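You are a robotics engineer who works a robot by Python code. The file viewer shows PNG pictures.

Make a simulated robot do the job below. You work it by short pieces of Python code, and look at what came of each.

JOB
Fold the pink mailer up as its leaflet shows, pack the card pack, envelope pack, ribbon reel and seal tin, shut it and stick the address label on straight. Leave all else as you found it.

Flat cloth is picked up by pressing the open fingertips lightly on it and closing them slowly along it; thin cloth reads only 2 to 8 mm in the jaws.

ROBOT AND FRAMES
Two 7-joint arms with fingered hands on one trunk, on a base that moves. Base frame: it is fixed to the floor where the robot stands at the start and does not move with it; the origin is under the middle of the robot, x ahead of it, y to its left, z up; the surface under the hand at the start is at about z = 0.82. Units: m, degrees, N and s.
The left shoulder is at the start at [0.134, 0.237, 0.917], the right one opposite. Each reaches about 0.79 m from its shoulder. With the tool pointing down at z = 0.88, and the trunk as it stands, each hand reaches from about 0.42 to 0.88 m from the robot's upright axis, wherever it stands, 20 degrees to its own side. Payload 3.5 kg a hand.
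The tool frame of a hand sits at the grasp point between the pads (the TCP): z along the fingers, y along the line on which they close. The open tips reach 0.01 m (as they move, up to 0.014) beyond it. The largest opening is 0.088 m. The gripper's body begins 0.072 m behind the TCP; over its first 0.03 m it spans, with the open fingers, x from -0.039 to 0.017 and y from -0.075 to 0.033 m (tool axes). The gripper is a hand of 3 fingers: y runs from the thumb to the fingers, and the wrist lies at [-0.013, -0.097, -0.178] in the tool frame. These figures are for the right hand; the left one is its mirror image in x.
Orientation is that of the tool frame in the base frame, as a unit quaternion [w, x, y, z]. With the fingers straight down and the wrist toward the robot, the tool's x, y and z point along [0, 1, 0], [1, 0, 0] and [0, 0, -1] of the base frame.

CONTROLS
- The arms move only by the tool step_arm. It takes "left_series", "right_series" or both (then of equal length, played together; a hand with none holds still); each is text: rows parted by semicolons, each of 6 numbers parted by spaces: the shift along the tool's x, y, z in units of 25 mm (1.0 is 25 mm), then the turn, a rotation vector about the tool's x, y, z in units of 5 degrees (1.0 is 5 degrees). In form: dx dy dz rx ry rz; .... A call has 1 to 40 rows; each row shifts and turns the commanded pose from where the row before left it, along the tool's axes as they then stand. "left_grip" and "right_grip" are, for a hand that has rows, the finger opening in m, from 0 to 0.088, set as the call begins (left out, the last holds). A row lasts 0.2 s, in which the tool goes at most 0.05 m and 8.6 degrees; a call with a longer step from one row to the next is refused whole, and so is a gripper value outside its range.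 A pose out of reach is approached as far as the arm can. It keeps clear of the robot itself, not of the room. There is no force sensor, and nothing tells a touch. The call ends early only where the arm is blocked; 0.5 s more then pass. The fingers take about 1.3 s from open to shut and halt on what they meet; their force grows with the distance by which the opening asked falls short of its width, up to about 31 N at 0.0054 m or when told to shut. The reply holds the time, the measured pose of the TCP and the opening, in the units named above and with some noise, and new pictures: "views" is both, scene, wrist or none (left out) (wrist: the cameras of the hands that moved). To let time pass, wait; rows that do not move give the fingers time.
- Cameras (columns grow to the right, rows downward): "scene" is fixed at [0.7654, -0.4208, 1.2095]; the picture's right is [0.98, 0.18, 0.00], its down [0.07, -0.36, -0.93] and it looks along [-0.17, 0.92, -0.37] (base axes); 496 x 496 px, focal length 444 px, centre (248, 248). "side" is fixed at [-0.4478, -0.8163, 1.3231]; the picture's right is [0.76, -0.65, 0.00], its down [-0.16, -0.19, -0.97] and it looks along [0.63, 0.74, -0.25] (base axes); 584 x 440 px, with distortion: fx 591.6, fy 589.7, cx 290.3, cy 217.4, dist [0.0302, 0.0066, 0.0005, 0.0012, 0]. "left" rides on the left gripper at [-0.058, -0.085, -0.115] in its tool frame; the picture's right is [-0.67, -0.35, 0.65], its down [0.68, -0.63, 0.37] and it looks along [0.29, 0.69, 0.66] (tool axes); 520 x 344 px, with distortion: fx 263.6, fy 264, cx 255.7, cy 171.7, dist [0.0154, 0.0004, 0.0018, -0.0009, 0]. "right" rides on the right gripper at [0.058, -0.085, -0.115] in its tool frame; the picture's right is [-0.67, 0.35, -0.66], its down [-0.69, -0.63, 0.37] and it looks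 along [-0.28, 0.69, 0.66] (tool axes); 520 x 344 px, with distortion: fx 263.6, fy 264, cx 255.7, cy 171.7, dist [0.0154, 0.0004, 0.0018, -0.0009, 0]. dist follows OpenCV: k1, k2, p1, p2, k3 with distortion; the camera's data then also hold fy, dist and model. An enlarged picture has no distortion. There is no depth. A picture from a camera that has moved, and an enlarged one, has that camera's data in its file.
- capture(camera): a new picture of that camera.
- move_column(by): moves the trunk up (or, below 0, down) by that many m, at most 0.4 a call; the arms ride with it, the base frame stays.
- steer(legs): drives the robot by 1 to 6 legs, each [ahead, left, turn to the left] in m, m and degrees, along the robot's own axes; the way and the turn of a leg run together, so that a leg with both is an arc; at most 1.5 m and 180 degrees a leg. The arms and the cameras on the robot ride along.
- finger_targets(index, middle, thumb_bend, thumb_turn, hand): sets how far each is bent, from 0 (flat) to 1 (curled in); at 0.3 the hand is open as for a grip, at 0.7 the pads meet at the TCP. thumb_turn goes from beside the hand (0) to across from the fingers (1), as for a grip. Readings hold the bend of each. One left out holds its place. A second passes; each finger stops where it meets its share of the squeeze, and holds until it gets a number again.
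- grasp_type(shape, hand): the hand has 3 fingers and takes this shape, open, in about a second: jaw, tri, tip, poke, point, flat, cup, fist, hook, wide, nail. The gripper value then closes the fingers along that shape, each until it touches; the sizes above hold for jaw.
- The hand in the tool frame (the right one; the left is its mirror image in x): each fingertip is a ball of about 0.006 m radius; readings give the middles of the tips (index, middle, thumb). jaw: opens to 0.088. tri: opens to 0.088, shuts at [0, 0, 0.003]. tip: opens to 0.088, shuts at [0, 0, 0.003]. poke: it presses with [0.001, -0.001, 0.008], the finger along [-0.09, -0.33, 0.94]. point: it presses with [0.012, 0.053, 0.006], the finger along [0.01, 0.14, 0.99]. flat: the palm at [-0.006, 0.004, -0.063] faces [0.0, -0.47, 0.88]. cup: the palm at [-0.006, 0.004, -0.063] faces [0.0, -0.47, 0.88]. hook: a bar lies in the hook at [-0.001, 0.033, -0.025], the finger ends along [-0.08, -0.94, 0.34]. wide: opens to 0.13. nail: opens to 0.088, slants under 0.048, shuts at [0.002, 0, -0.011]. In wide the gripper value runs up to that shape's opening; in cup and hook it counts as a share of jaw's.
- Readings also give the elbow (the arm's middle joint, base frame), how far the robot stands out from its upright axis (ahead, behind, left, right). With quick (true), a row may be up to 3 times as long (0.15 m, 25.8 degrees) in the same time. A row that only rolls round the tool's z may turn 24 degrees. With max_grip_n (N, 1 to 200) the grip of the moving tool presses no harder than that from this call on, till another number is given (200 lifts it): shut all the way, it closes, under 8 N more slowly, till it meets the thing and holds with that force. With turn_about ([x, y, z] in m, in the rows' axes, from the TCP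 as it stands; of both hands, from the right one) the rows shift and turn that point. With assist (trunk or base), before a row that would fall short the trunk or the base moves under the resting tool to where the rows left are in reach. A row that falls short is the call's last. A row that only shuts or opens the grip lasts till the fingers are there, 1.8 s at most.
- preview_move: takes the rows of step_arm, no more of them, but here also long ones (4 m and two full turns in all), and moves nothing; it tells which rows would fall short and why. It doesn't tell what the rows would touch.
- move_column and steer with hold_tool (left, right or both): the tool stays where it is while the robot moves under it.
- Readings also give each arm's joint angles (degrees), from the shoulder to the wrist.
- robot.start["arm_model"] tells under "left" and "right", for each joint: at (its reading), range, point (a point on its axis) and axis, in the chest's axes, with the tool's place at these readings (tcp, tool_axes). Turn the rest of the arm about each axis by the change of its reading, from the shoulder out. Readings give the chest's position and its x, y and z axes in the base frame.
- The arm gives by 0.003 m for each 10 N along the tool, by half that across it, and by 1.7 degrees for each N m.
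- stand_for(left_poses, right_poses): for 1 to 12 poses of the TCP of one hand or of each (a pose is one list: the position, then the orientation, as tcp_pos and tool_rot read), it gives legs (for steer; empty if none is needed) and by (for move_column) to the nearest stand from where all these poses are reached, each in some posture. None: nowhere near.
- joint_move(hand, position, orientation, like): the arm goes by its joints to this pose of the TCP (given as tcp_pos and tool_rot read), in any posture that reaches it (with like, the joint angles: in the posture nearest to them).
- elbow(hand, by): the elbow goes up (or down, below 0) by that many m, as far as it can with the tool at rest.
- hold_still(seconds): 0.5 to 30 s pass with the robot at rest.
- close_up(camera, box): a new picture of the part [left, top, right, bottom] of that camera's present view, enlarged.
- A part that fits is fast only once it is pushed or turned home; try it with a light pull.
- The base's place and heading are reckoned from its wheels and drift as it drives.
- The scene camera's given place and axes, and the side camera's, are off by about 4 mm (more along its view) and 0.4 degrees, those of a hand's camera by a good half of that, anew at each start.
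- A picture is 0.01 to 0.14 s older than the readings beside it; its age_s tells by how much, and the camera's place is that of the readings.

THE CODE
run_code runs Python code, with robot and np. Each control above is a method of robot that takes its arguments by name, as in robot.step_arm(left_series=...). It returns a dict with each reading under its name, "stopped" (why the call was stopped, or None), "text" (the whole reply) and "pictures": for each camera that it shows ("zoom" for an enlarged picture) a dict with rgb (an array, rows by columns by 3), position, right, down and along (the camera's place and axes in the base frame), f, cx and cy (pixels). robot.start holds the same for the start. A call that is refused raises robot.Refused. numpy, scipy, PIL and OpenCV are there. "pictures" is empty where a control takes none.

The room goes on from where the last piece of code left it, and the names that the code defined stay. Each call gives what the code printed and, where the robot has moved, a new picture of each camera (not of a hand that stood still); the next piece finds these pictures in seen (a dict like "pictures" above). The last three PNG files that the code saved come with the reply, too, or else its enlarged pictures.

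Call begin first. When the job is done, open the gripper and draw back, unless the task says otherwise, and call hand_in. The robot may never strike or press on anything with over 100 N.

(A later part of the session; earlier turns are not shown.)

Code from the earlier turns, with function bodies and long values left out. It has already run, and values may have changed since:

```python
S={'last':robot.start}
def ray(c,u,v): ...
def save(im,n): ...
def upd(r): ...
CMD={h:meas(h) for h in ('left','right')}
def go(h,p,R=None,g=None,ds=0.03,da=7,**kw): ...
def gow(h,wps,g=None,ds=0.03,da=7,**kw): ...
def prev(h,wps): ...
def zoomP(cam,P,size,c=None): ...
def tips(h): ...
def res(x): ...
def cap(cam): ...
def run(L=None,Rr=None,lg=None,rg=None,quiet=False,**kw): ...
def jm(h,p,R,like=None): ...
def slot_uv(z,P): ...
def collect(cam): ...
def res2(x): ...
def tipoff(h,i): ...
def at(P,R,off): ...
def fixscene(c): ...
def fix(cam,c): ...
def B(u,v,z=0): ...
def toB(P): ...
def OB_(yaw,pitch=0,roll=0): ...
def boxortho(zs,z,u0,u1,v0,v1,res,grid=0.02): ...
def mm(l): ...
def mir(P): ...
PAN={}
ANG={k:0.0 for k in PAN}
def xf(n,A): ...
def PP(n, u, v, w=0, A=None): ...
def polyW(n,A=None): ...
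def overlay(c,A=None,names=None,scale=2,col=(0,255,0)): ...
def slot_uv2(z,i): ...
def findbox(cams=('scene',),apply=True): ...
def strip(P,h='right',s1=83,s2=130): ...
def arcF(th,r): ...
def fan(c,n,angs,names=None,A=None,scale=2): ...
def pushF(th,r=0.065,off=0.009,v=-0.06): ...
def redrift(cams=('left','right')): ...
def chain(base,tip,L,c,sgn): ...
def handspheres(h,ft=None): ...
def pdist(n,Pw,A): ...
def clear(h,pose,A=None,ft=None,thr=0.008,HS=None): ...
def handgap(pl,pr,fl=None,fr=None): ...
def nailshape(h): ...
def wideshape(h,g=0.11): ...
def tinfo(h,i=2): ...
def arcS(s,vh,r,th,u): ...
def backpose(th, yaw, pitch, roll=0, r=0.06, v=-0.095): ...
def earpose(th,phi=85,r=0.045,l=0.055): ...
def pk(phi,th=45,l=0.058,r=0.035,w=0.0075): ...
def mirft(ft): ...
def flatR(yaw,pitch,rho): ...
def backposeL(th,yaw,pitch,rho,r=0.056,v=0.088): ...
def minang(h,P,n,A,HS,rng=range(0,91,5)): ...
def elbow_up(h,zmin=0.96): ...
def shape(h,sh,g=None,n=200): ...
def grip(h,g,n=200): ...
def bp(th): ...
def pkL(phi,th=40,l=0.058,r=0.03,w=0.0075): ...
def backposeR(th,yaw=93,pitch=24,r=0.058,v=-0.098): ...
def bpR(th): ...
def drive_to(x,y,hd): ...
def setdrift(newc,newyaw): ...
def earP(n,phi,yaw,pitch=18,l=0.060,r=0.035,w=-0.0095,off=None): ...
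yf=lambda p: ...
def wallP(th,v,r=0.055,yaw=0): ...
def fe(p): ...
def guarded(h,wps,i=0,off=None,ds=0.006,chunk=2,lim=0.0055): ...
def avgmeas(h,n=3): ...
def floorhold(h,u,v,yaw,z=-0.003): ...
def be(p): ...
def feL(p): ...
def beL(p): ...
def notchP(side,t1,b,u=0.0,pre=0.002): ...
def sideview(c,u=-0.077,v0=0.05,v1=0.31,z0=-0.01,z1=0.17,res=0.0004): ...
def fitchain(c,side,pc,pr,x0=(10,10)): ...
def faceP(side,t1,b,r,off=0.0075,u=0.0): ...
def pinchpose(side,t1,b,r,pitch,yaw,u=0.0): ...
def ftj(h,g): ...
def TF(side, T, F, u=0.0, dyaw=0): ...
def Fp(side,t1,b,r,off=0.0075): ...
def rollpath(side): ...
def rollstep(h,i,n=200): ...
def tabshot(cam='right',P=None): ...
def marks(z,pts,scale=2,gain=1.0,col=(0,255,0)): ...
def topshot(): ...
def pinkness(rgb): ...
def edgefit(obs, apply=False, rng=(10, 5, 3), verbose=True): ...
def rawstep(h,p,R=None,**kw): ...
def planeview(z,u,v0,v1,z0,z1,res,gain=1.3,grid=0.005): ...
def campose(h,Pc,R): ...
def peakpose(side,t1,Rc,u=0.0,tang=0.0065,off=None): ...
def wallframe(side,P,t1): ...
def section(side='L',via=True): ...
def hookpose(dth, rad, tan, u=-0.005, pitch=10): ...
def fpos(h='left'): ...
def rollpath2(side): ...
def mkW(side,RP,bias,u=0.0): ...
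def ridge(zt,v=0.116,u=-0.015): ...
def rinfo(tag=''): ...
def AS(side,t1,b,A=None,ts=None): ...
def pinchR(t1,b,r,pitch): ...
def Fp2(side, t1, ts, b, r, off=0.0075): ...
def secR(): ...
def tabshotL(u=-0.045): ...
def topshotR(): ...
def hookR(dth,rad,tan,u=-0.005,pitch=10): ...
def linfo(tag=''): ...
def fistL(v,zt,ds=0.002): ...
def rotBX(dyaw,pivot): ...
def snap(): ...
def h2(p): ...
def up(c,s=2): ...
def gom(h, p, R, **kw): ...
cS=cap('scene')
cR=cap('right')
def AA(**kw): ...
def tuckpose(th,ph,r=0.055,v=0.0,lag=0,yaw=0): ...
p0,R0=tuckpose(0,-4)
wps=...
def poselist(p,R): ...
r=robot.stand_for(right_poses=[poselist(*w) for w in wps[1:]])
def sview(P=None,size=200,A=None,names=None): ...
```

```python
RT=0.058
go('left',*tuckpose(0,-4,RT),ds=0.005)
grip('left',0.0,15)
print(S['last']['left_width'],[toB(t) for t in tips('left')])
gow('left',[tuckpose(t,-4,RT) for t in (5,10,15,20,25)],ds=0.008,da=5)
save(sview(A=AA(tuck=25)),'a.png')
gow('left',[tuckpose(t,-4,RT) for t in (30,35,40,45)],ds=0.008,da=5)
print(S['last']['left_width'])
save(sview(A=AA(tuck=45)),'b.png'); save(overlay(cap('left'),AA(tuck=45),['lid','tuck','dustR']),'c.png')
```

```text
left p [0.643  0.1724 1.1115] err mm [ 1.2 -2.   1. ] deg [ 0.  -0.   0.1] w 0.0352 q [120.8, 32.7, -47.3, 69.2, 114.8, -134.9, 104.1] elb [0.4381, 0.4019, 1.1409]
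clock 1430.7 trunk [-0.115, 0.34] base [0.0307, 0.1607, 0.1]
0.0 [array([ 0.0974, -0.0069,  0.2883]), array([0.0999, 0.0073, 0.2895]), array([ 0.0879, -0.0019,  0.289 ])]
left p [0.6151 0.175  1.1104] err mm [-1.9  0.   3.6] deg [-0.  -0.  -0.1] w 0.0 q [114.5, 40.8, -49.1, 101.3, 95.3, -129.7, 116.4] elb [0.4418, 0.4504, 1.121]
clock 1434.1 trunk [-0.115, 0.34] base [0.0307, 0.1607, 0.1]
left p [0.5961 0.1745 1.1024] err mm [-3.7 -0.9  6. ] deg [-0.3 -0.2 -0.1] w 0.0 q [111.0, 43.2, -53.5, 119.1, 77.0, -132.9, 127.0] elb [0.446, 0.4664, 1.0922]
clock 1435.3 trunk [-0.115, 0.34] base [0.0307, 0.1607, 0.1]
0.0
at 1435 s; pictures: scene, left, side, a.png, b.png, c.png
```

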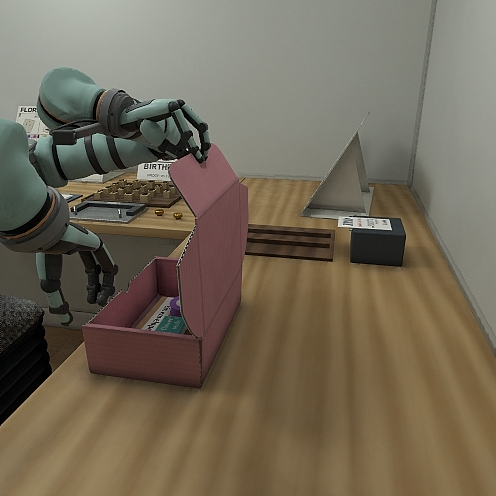

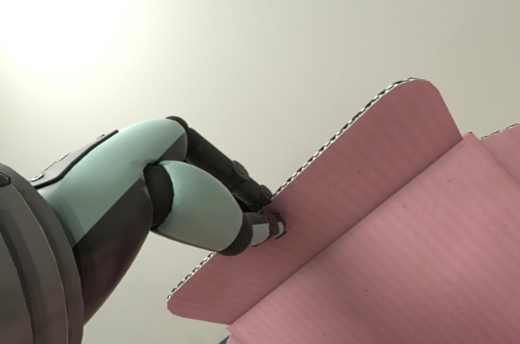

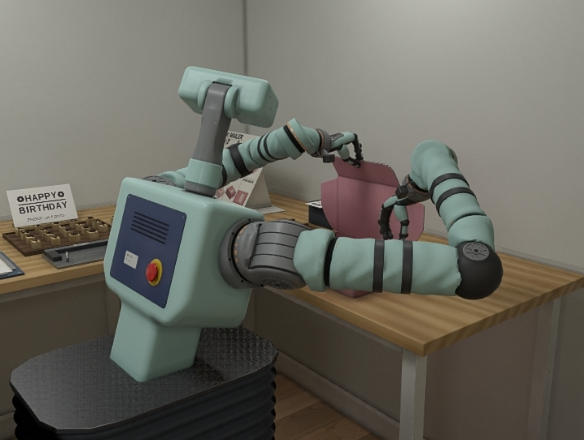

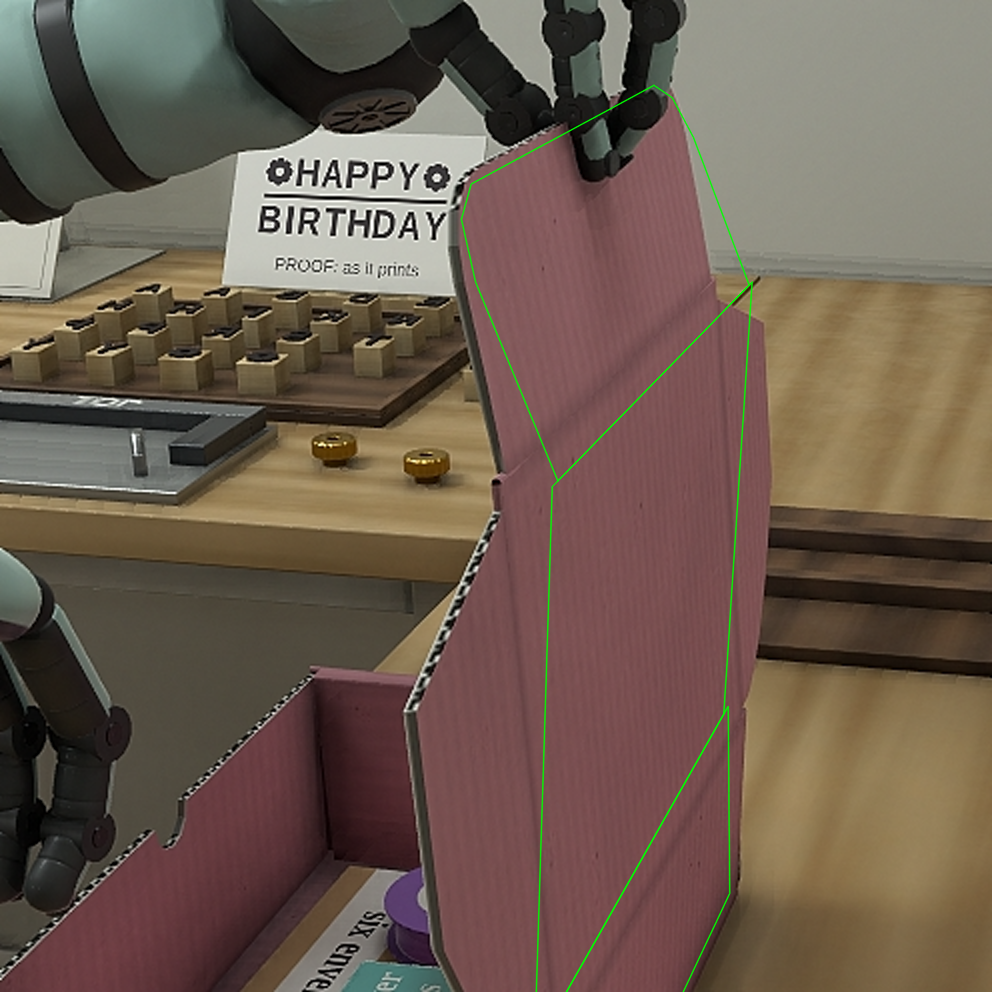

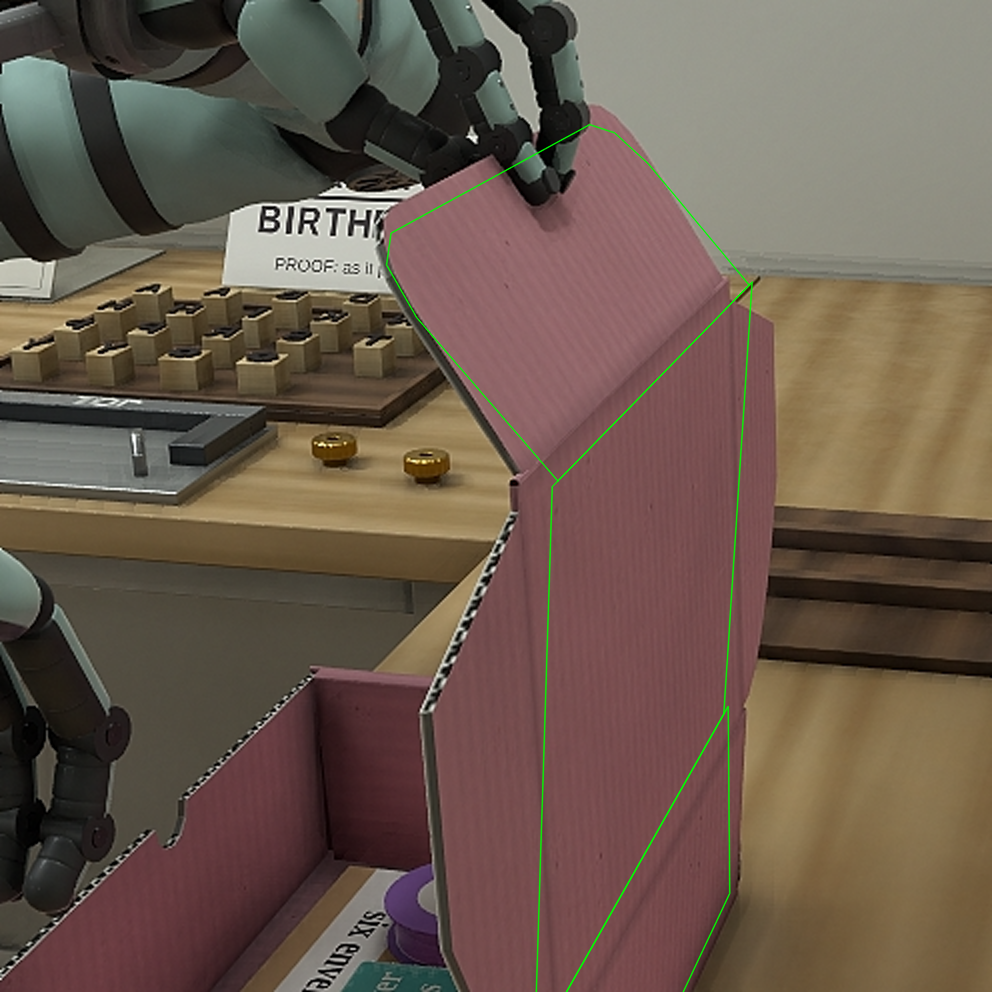

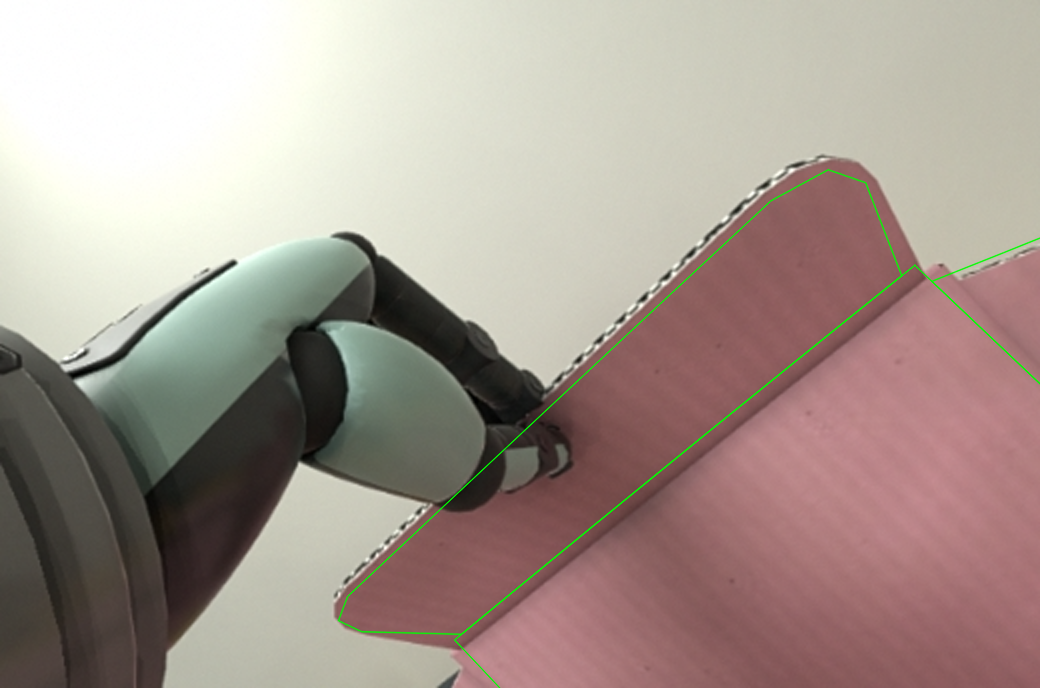

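```python
gow('left',[tuckpose(t,-4,RT) for t in (50,55,60,65)],ds=0.008,da=5)
save(sview(A=AA(tuck=65)),'a.png')
gow('left',[tuckpose(t,-4,RT) for t in (70,75,80,85)],ds=0.008,da=5)
print(S['last']['left_width'],[toB(t) for t in tips('left')])
save(sview(A=AA(tuck=85)),'b.png'); save(overlay(cap('left'),AA(tuck=85),['lid','tuck','dustR']),'c.png')
```

```text
left p [0.5846 0.1743 1.0845] err mm [-2.5 -1.4  3.8] deg [-0.1 -0.4 -0.3] w 0.0 q [104.8, 42.7, -63.4, 129.3, 50.4, -136.7, 133.2] elb [0.4497, 0.4741, 1.0523]
clock 1436.7 trunk [-0.115, 0.34] base [0.0307, 0.1608, 0.1]
left p [0.578  0.1747 1.0633] err mm [-2.5 -1.2  1.6] deg [-0.1 -0.1 -0.3] w 0.0 q [101.4, 41.7, -79.7, 129.1, 21.4, -138.9, 140.6] elb [0.4481, 0.4716, 1.0315]
clock 1438.0 trunk [-0.115, 0.34] base [0.0307, 0.1607, 0.1]
0.0 [array([ 0.035 , -0.0044,  0.2455]), array([0.0343, 0.0085, 0.2478]), array([ 0.0322, -0.0016,  0.2373])]
at 1438 s; pictures: scene, left, side, a.png, b.png, c.png
```

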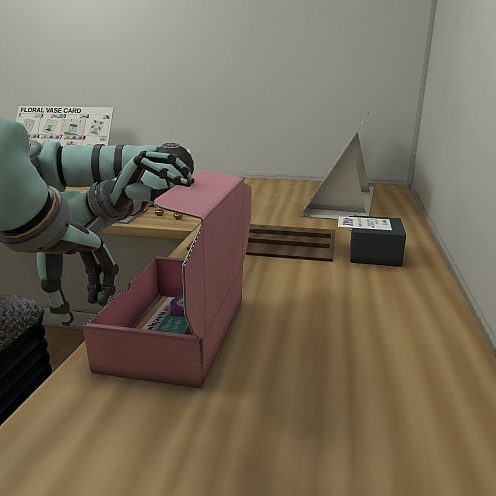

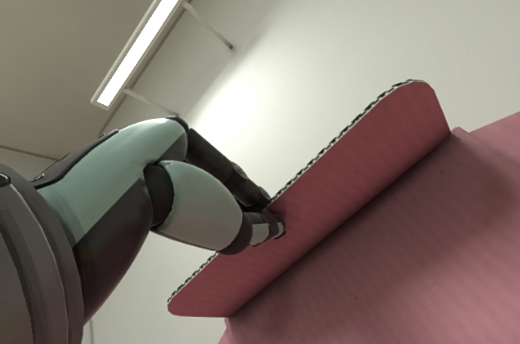

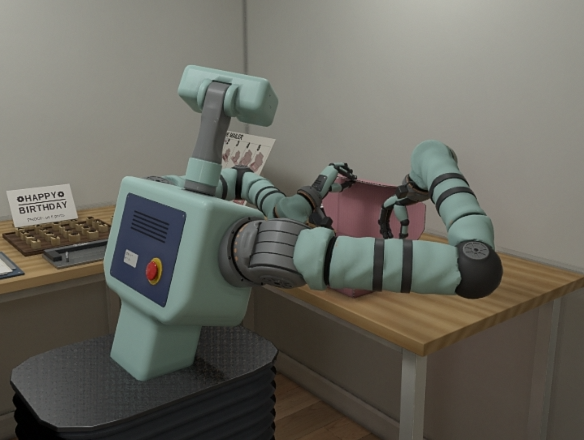

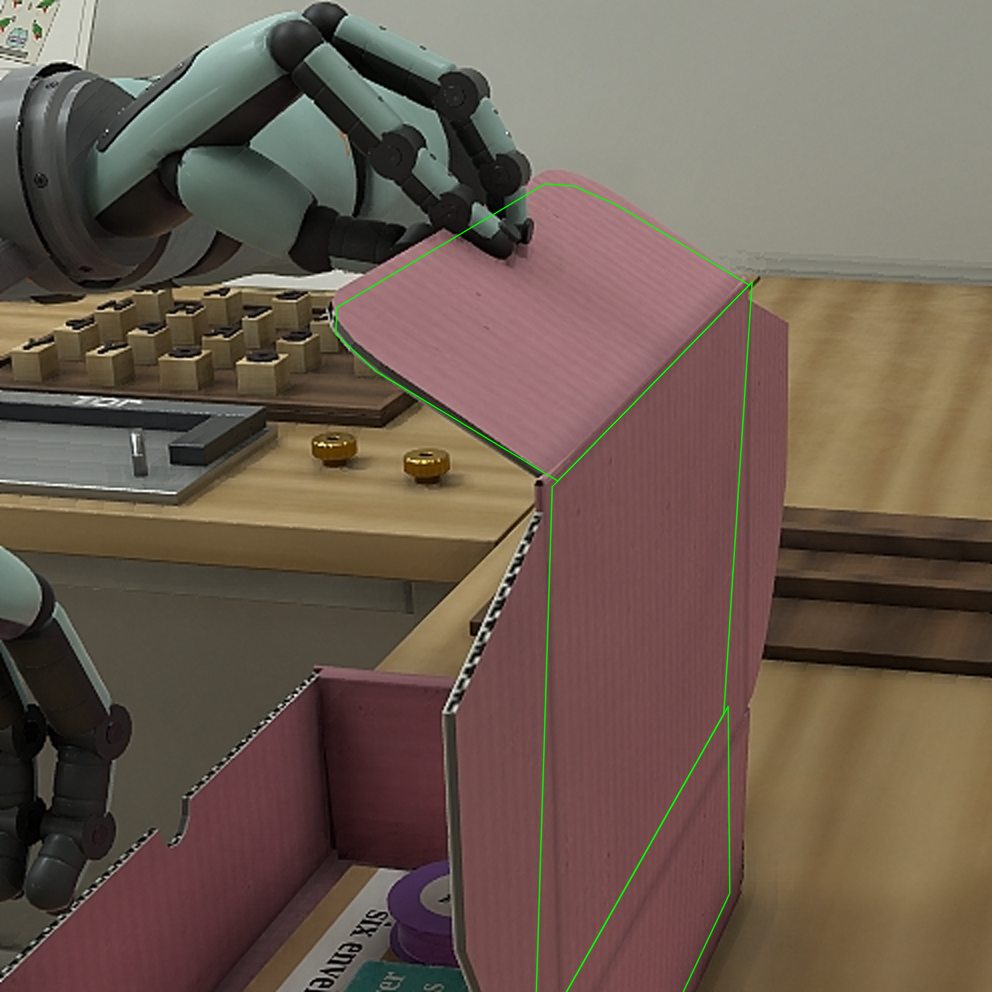

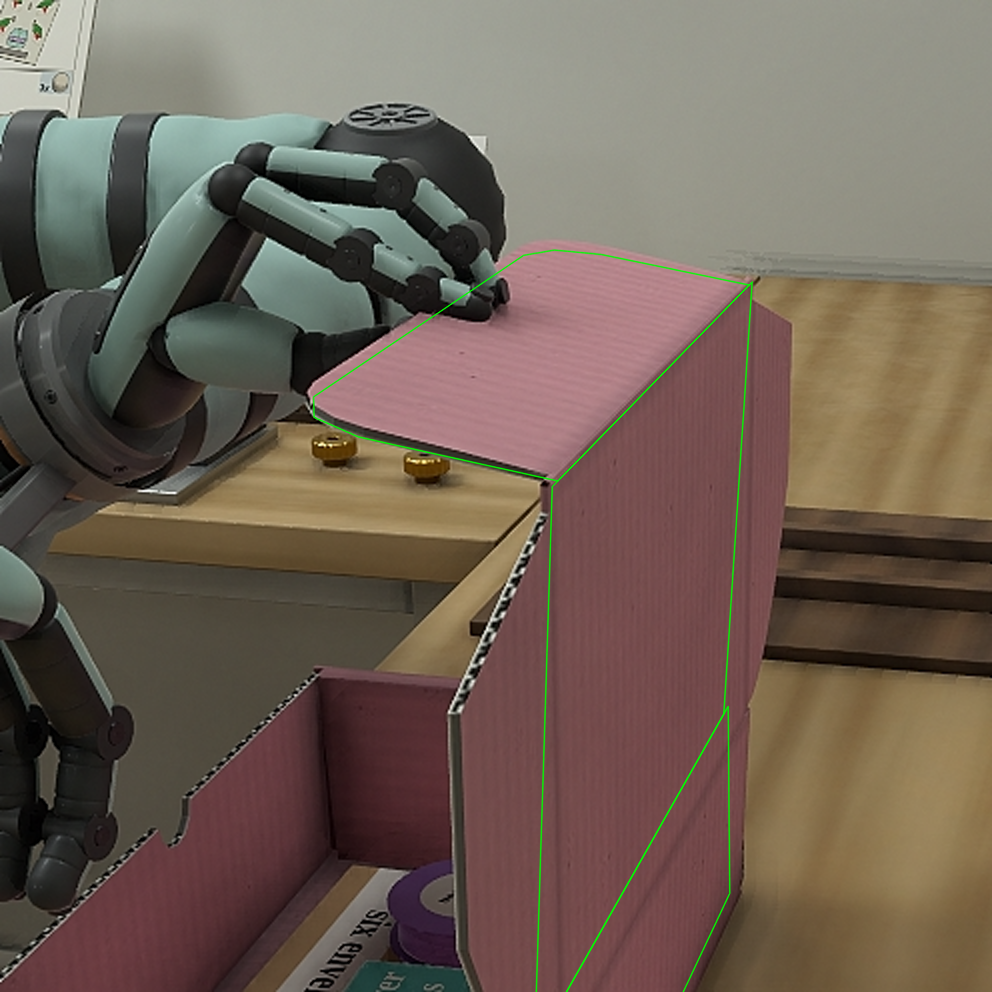

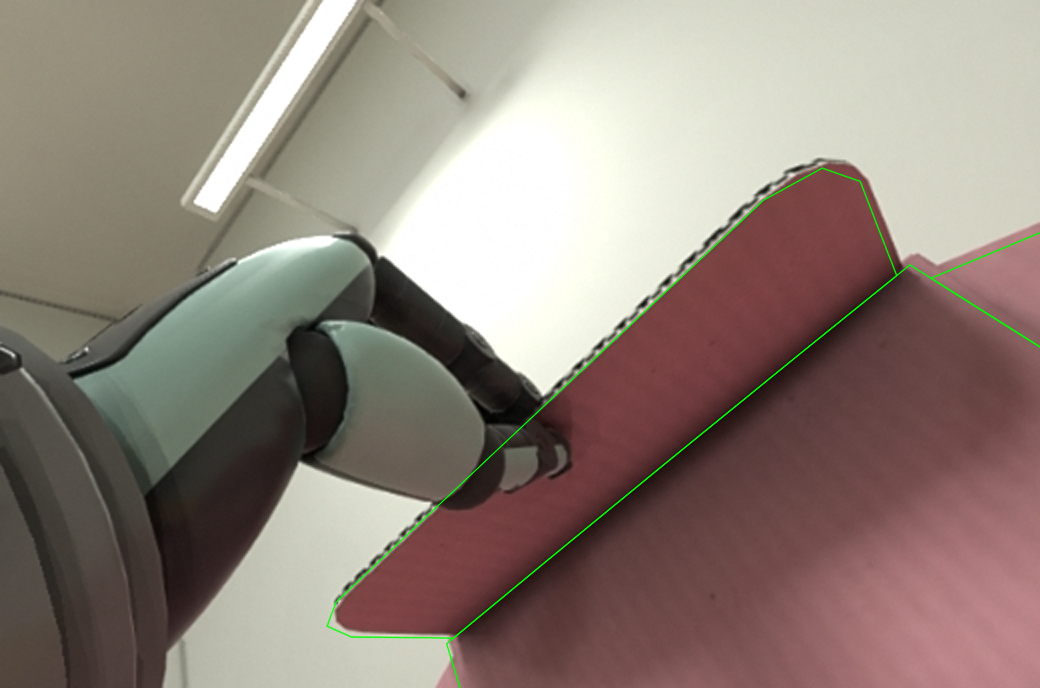

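```python
r=robot.finger_targets(thumb_bend=0.35,hand='left'); upd(r)
print(r['left_bend'],r['left_fingertips'],[toB(t) for t in tips('left')])
save(sview(A=AA(tuck=82,lid=-2)),'a.png')
oF=(np.array(r['left_fingertips'][0])+np.array(r['left_fingertips'][1]))/2; print(oF)
def tuckpush(th,ph,pitch,r0=0.056):
    A=AA(tuck=th,lid=ph)
    rel=np.radians(th+ph-pitch)
    P=PP('tuck',0.31+r0-0.006*rel,oF[0],-0.0065,A)
    R=OB_(0,pitch)
    return P-R@oF,R
print(toB(tuckpush(85,-4,81)[0]),toB(CMD['left'][0]))
wps=[tuckpush(t,-4,81-(t-85)/45*8) for t in (90,95,100,105,110,115,120,125,130)]
prev('left',wps)
```

```text
[0.66, 0.69, 0.36, 1.0] [[-0.0017, 0.0048, 0.0035], [0.0104, 0.0052, 0.0039], [0.0056, -0.0422, 0.0033]] [array([ 0.0355, -0.0032,  0.2473]), array([0.0361, 0.0089, 0.2476]), array([0.0279, 0.0041, 0.2009])]
[0.0043 0.005  0.0037]
[0.0321 0.     0.2434] [0.0335 0.     0.2417]
every row is in reach
left fingertips at the last pose, as now bent (base frame): [[0.593, 0.173, 1.029], [0.593, 0.185, 1.03], [0.578, 0.181, 0.985]]
at 1439 s; pictures: scene, left, side, a.png
```

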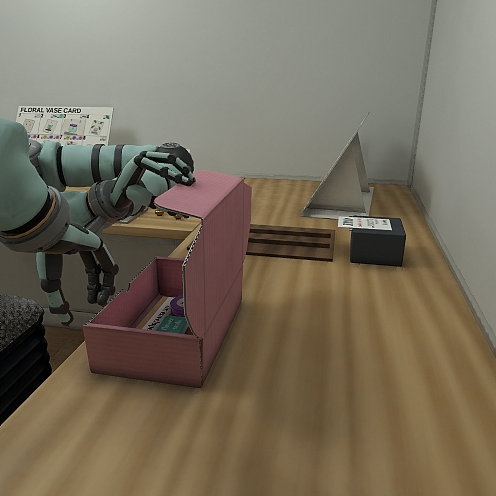

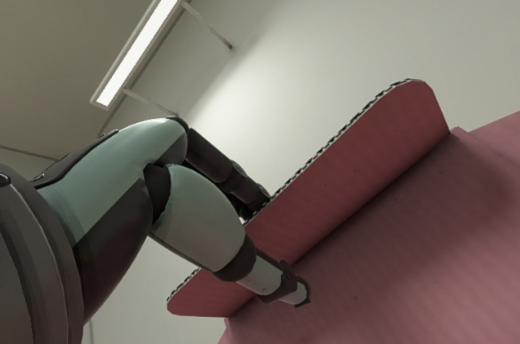

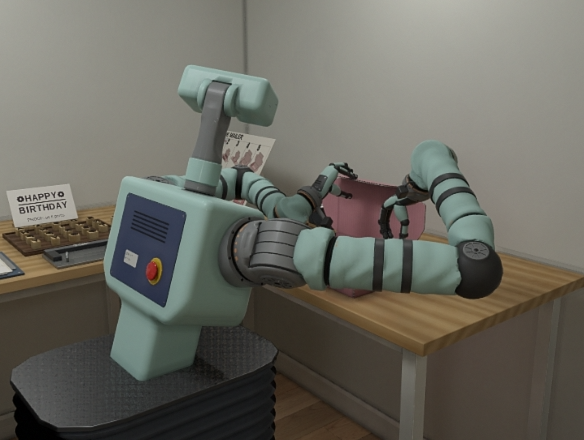

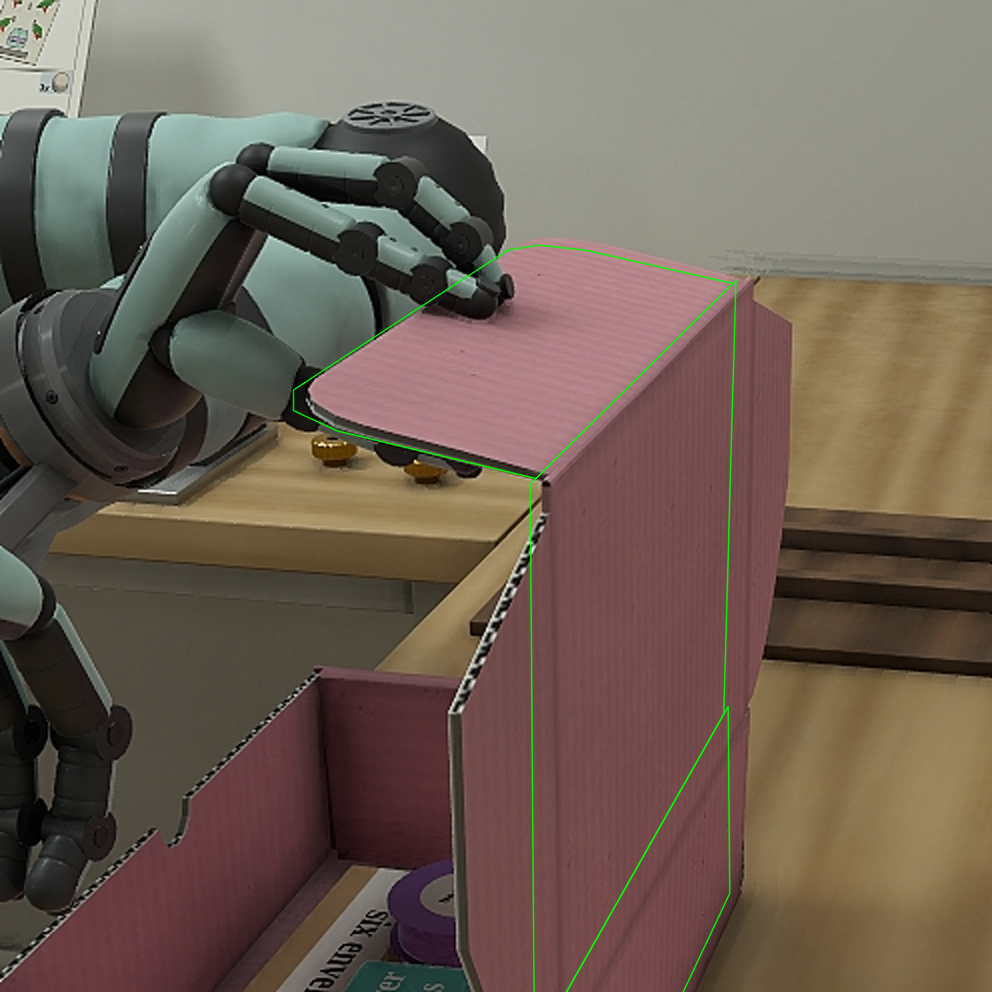

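```python
gow('left',wps[:5],ds=0.006,da=5)
print(S['last']['left_fingertips'],[toB(t) for t in tips('left')])
save(sview(A=AA(tuck=110,lid=-4)),'a.png')
gow('left',wps[5:8],ds=0.005,da=5)
print(S['last']['left_fingertips'],[toB(t) for t in tips('left')])
save(sview(A=AA(tuck=125,lid=-4)),'b.png')
save(overlay(cap('right'),AA(tuck=125),['lid','tuck','dustL','sideL']),'c.png')
```

```text
left p [0.5786 0.1752 1.0412] err mm [-1.8 -0.7  0.9] deg [-0.2 -0.3 -0.3] w 0.0358 q [99.0, 40.8, -79.3, 129.5, 23.7, -139.8, 141.3] elb [0.4473, 0.4686, 1.0185]
clock 1440.5 trunk [-0.115, 0.34] base [0.0307, 0.1607, 0.1]
[[-0.002, 0.0071, 0.0039], [0.0107, 0.0071, 0.0041], [0.0062, -0.0435, 0.0022]] [array([ 0.037 , -0.0028,  0.2272]), array([0.0373, 0.0099, 0.2271]), array([0.0239, 0.0053, 0.1783])]
left p [0.5822 0.1758 1.0301] err mm [-3.6  0.   2. ] deg [-0.1 -0.5 -0.2] w 0.0358 q [98.1, 40.9, -78.9, 128.9, 24.7, -138.2, 140.8] elb [0.4459, 0.4718, 1.0145]
clock 1441.6 trunk [-0.115, 0.34] base [0.0307, 0.1607, 0.1]
[[-0.002, 0.0071, 0.0039], [0.0107, 0.0071, 0.0041], [0.0062, -0.0435, 0.0022]] [array([ 0.0409, -0.0021,  0.2159]), array([0.0411, 0.0106, 0.2158]), array([0.0257, 0.0061, 0.1676])]
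at 1442 s; pictures: scene, left, side, a.png, b.png, c.png
```

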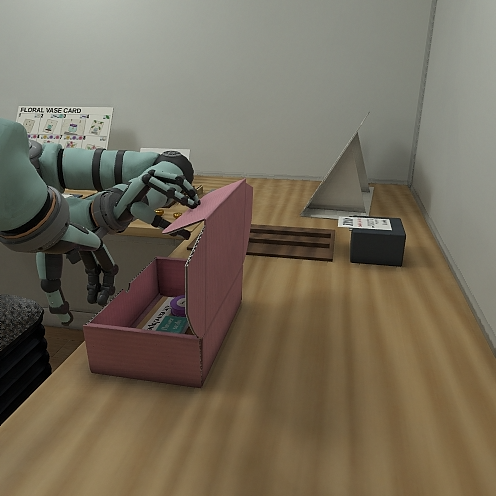

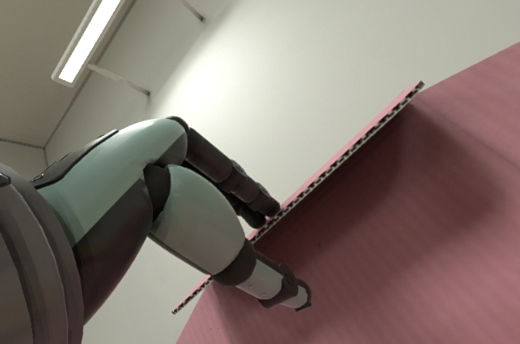

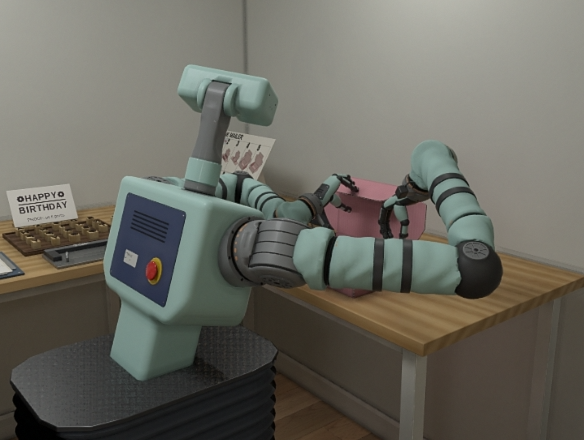

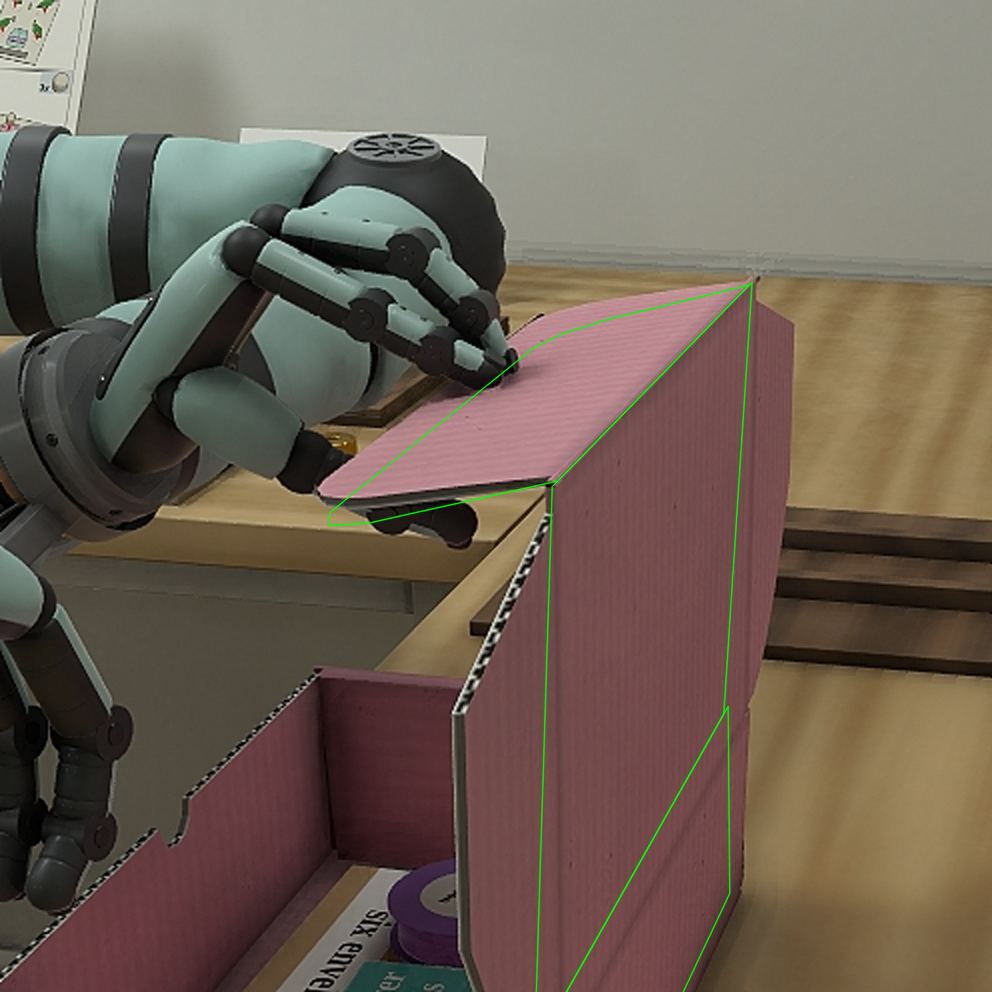

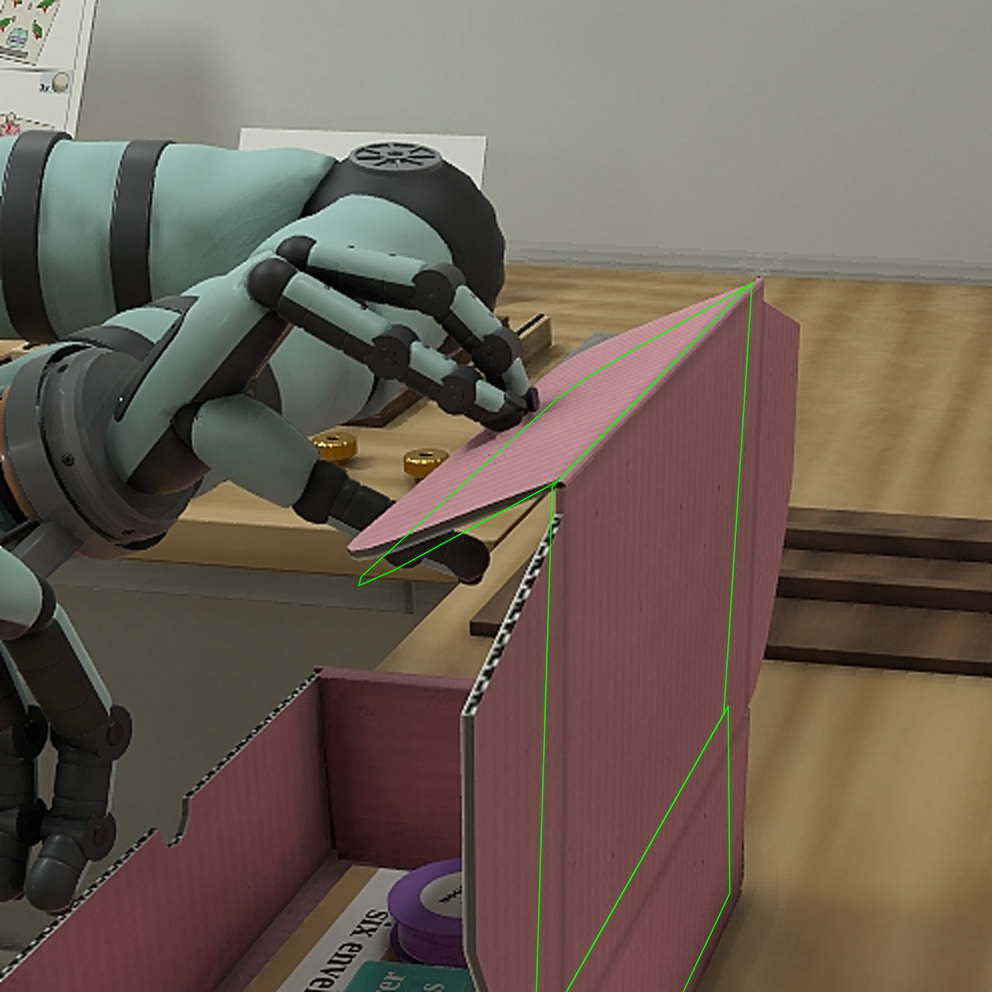

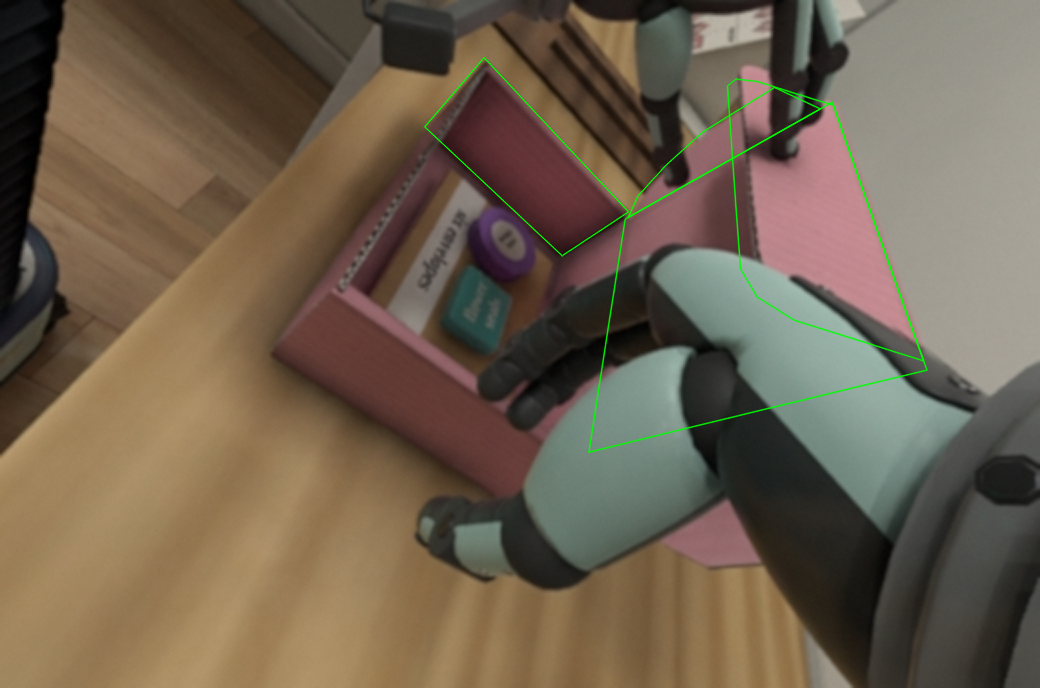

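```python
def onv(c,px,py,v,s=2):
    if s==2: px,py=h2((px,py))
    o,d=c['position'],ray(c,px,py)
    if isinstance(d,tuple): o,d=d
    o=np.array(o); ob=toB(o); db=toB(o+d)-ob
    return ob+db*(v-ob[1])/db[1]
gow('left',[tuckpush(t,-4,73) for t in (130,134,137)],ds=0.004,da=5)
print([toB(t) for t in tips('left')])
z=zoomP('scene',B(0.06,-0.09,0.20),100); zT=z
save(overlay(z,AA(tuck=130,lid=-4.5),['lid','tuck']),'a.png')
save(overlay(cap('left'),AA(tuck=130,lid=-4.5),['lid','tuck']),'b.png')
```

```text
left p [0.5888 0.1748 1.0228] err mm [-3.2 -0.8  3. ] deg [-0.2 -0.4 -0.1] w 0.0333 q [98.5, 41.1, -80.3, 127.7, 25.2, -137.2, 142.2] elb [0.4452, 0.4724, 1.0159]
clock 1442.7 trunk [-0.115, 0.34] base [0.0307, 0.1607, 0.1]
[array([ 0.0466, -0.0028,  0.2048]), array([0.0463, 0.0091, 0.2084]), array([0.0315, 0.0052, 0.1605])]
at 1443 s; pictures: scene, left, side, a.png, b.png
```

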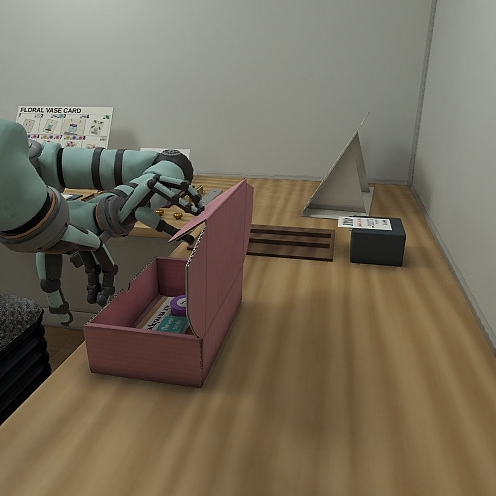

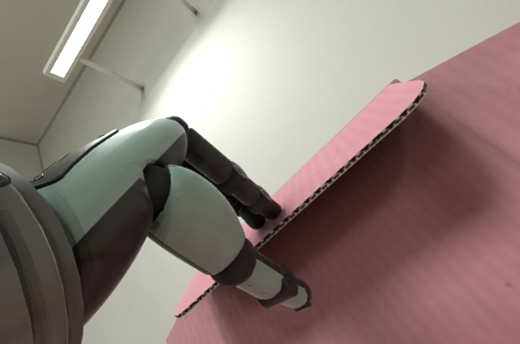

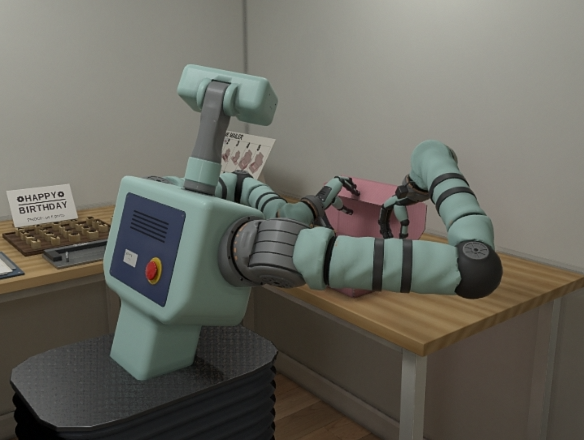

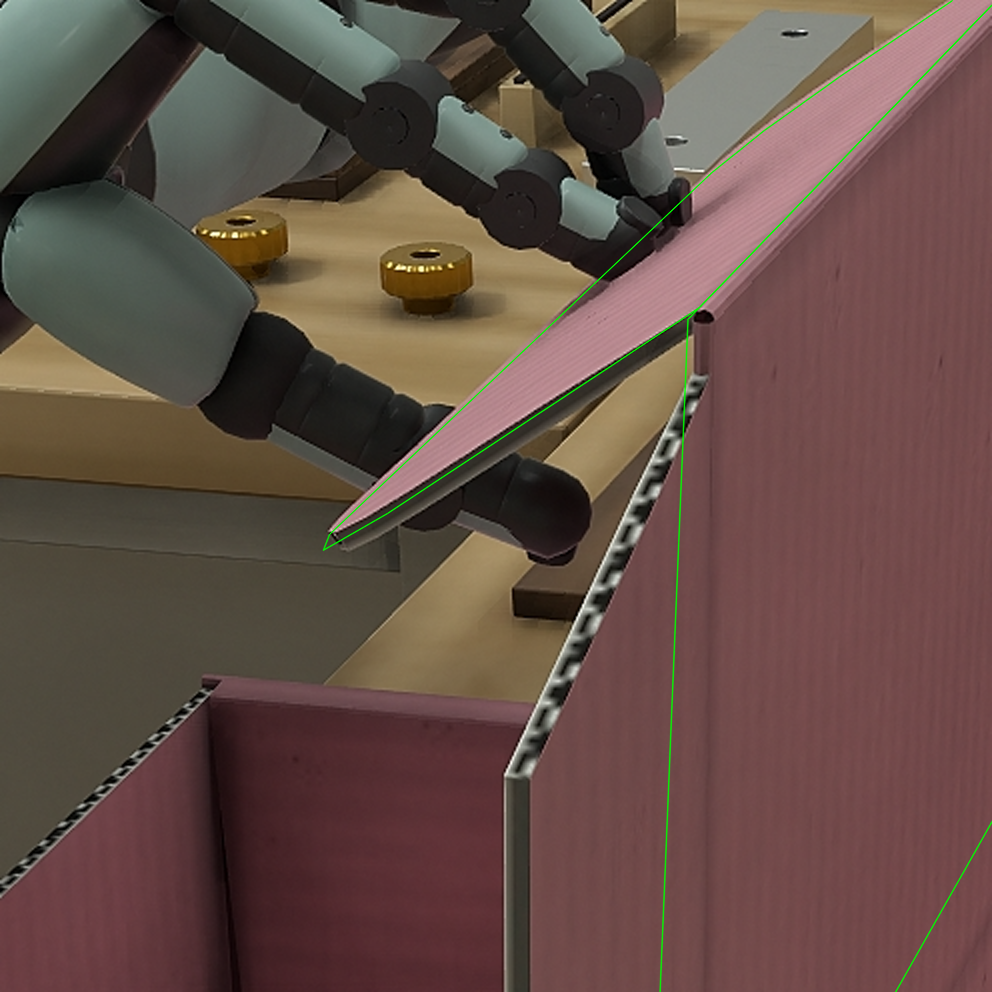

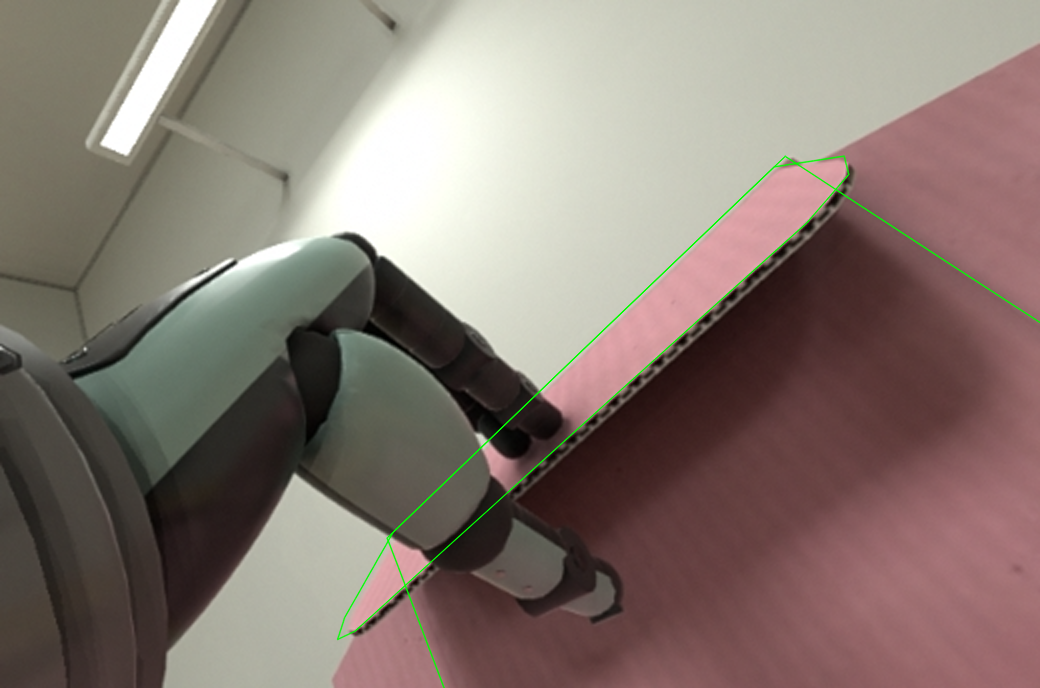

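```python
gow('left',[tuckpush(140,-4,73)],ds=0.004,da=5)
z=zoomP('scene',B(0.06,-0.09,0.20),100)
save(overlay(z,AA(tuck=133,lid=-4.5),['lid','tuck']),'a.png')
gow('left',[tuckpush(t,-4,73) for t in (134,128,120,112,104,96,88,80)],ds=0.006,da=5)
z=zoomP('scene',B(0.06,-0.09,0.20),100); zT=z
save(fan(z,'tuck',[85,90,95,100],['tuck','lid'],AA(lid=-4)),'b.png')
save(sview(A=AA(tuck=94)),'c.png')
```

```text
left p [0.5918 0.1744 1.0206] err mm [-2.  -1.2  2.7] deg [-0.1 -0.3 -0.3] w 0.0333 q [98.4, 41.0, -80.7, 127.3, 24.7, -136.7, 142.3] elb [0.4452, 0.4724, 1.0159]
clock 1443.3 trunk [-0.115, 0.34] base [0.0307, 0.1607, 0.1]
left p [0.5793 0.1742 1.07  ] err mm [-1.1 -1.7  1.3] deg [-0. -0.  0.] w 0.0311 q [101.0, 41.7, -72.7, 130.5, 31.5, -138.0, 136.5] elb [0.4477, 0.4717, 1.0315]
clock 1446.6 trunk [-0.115, 0.34] base [0.0307, 0.1607, 0.1]
at 1447 s; pictures: scene, left, side, a.png, b.png, c.png
```

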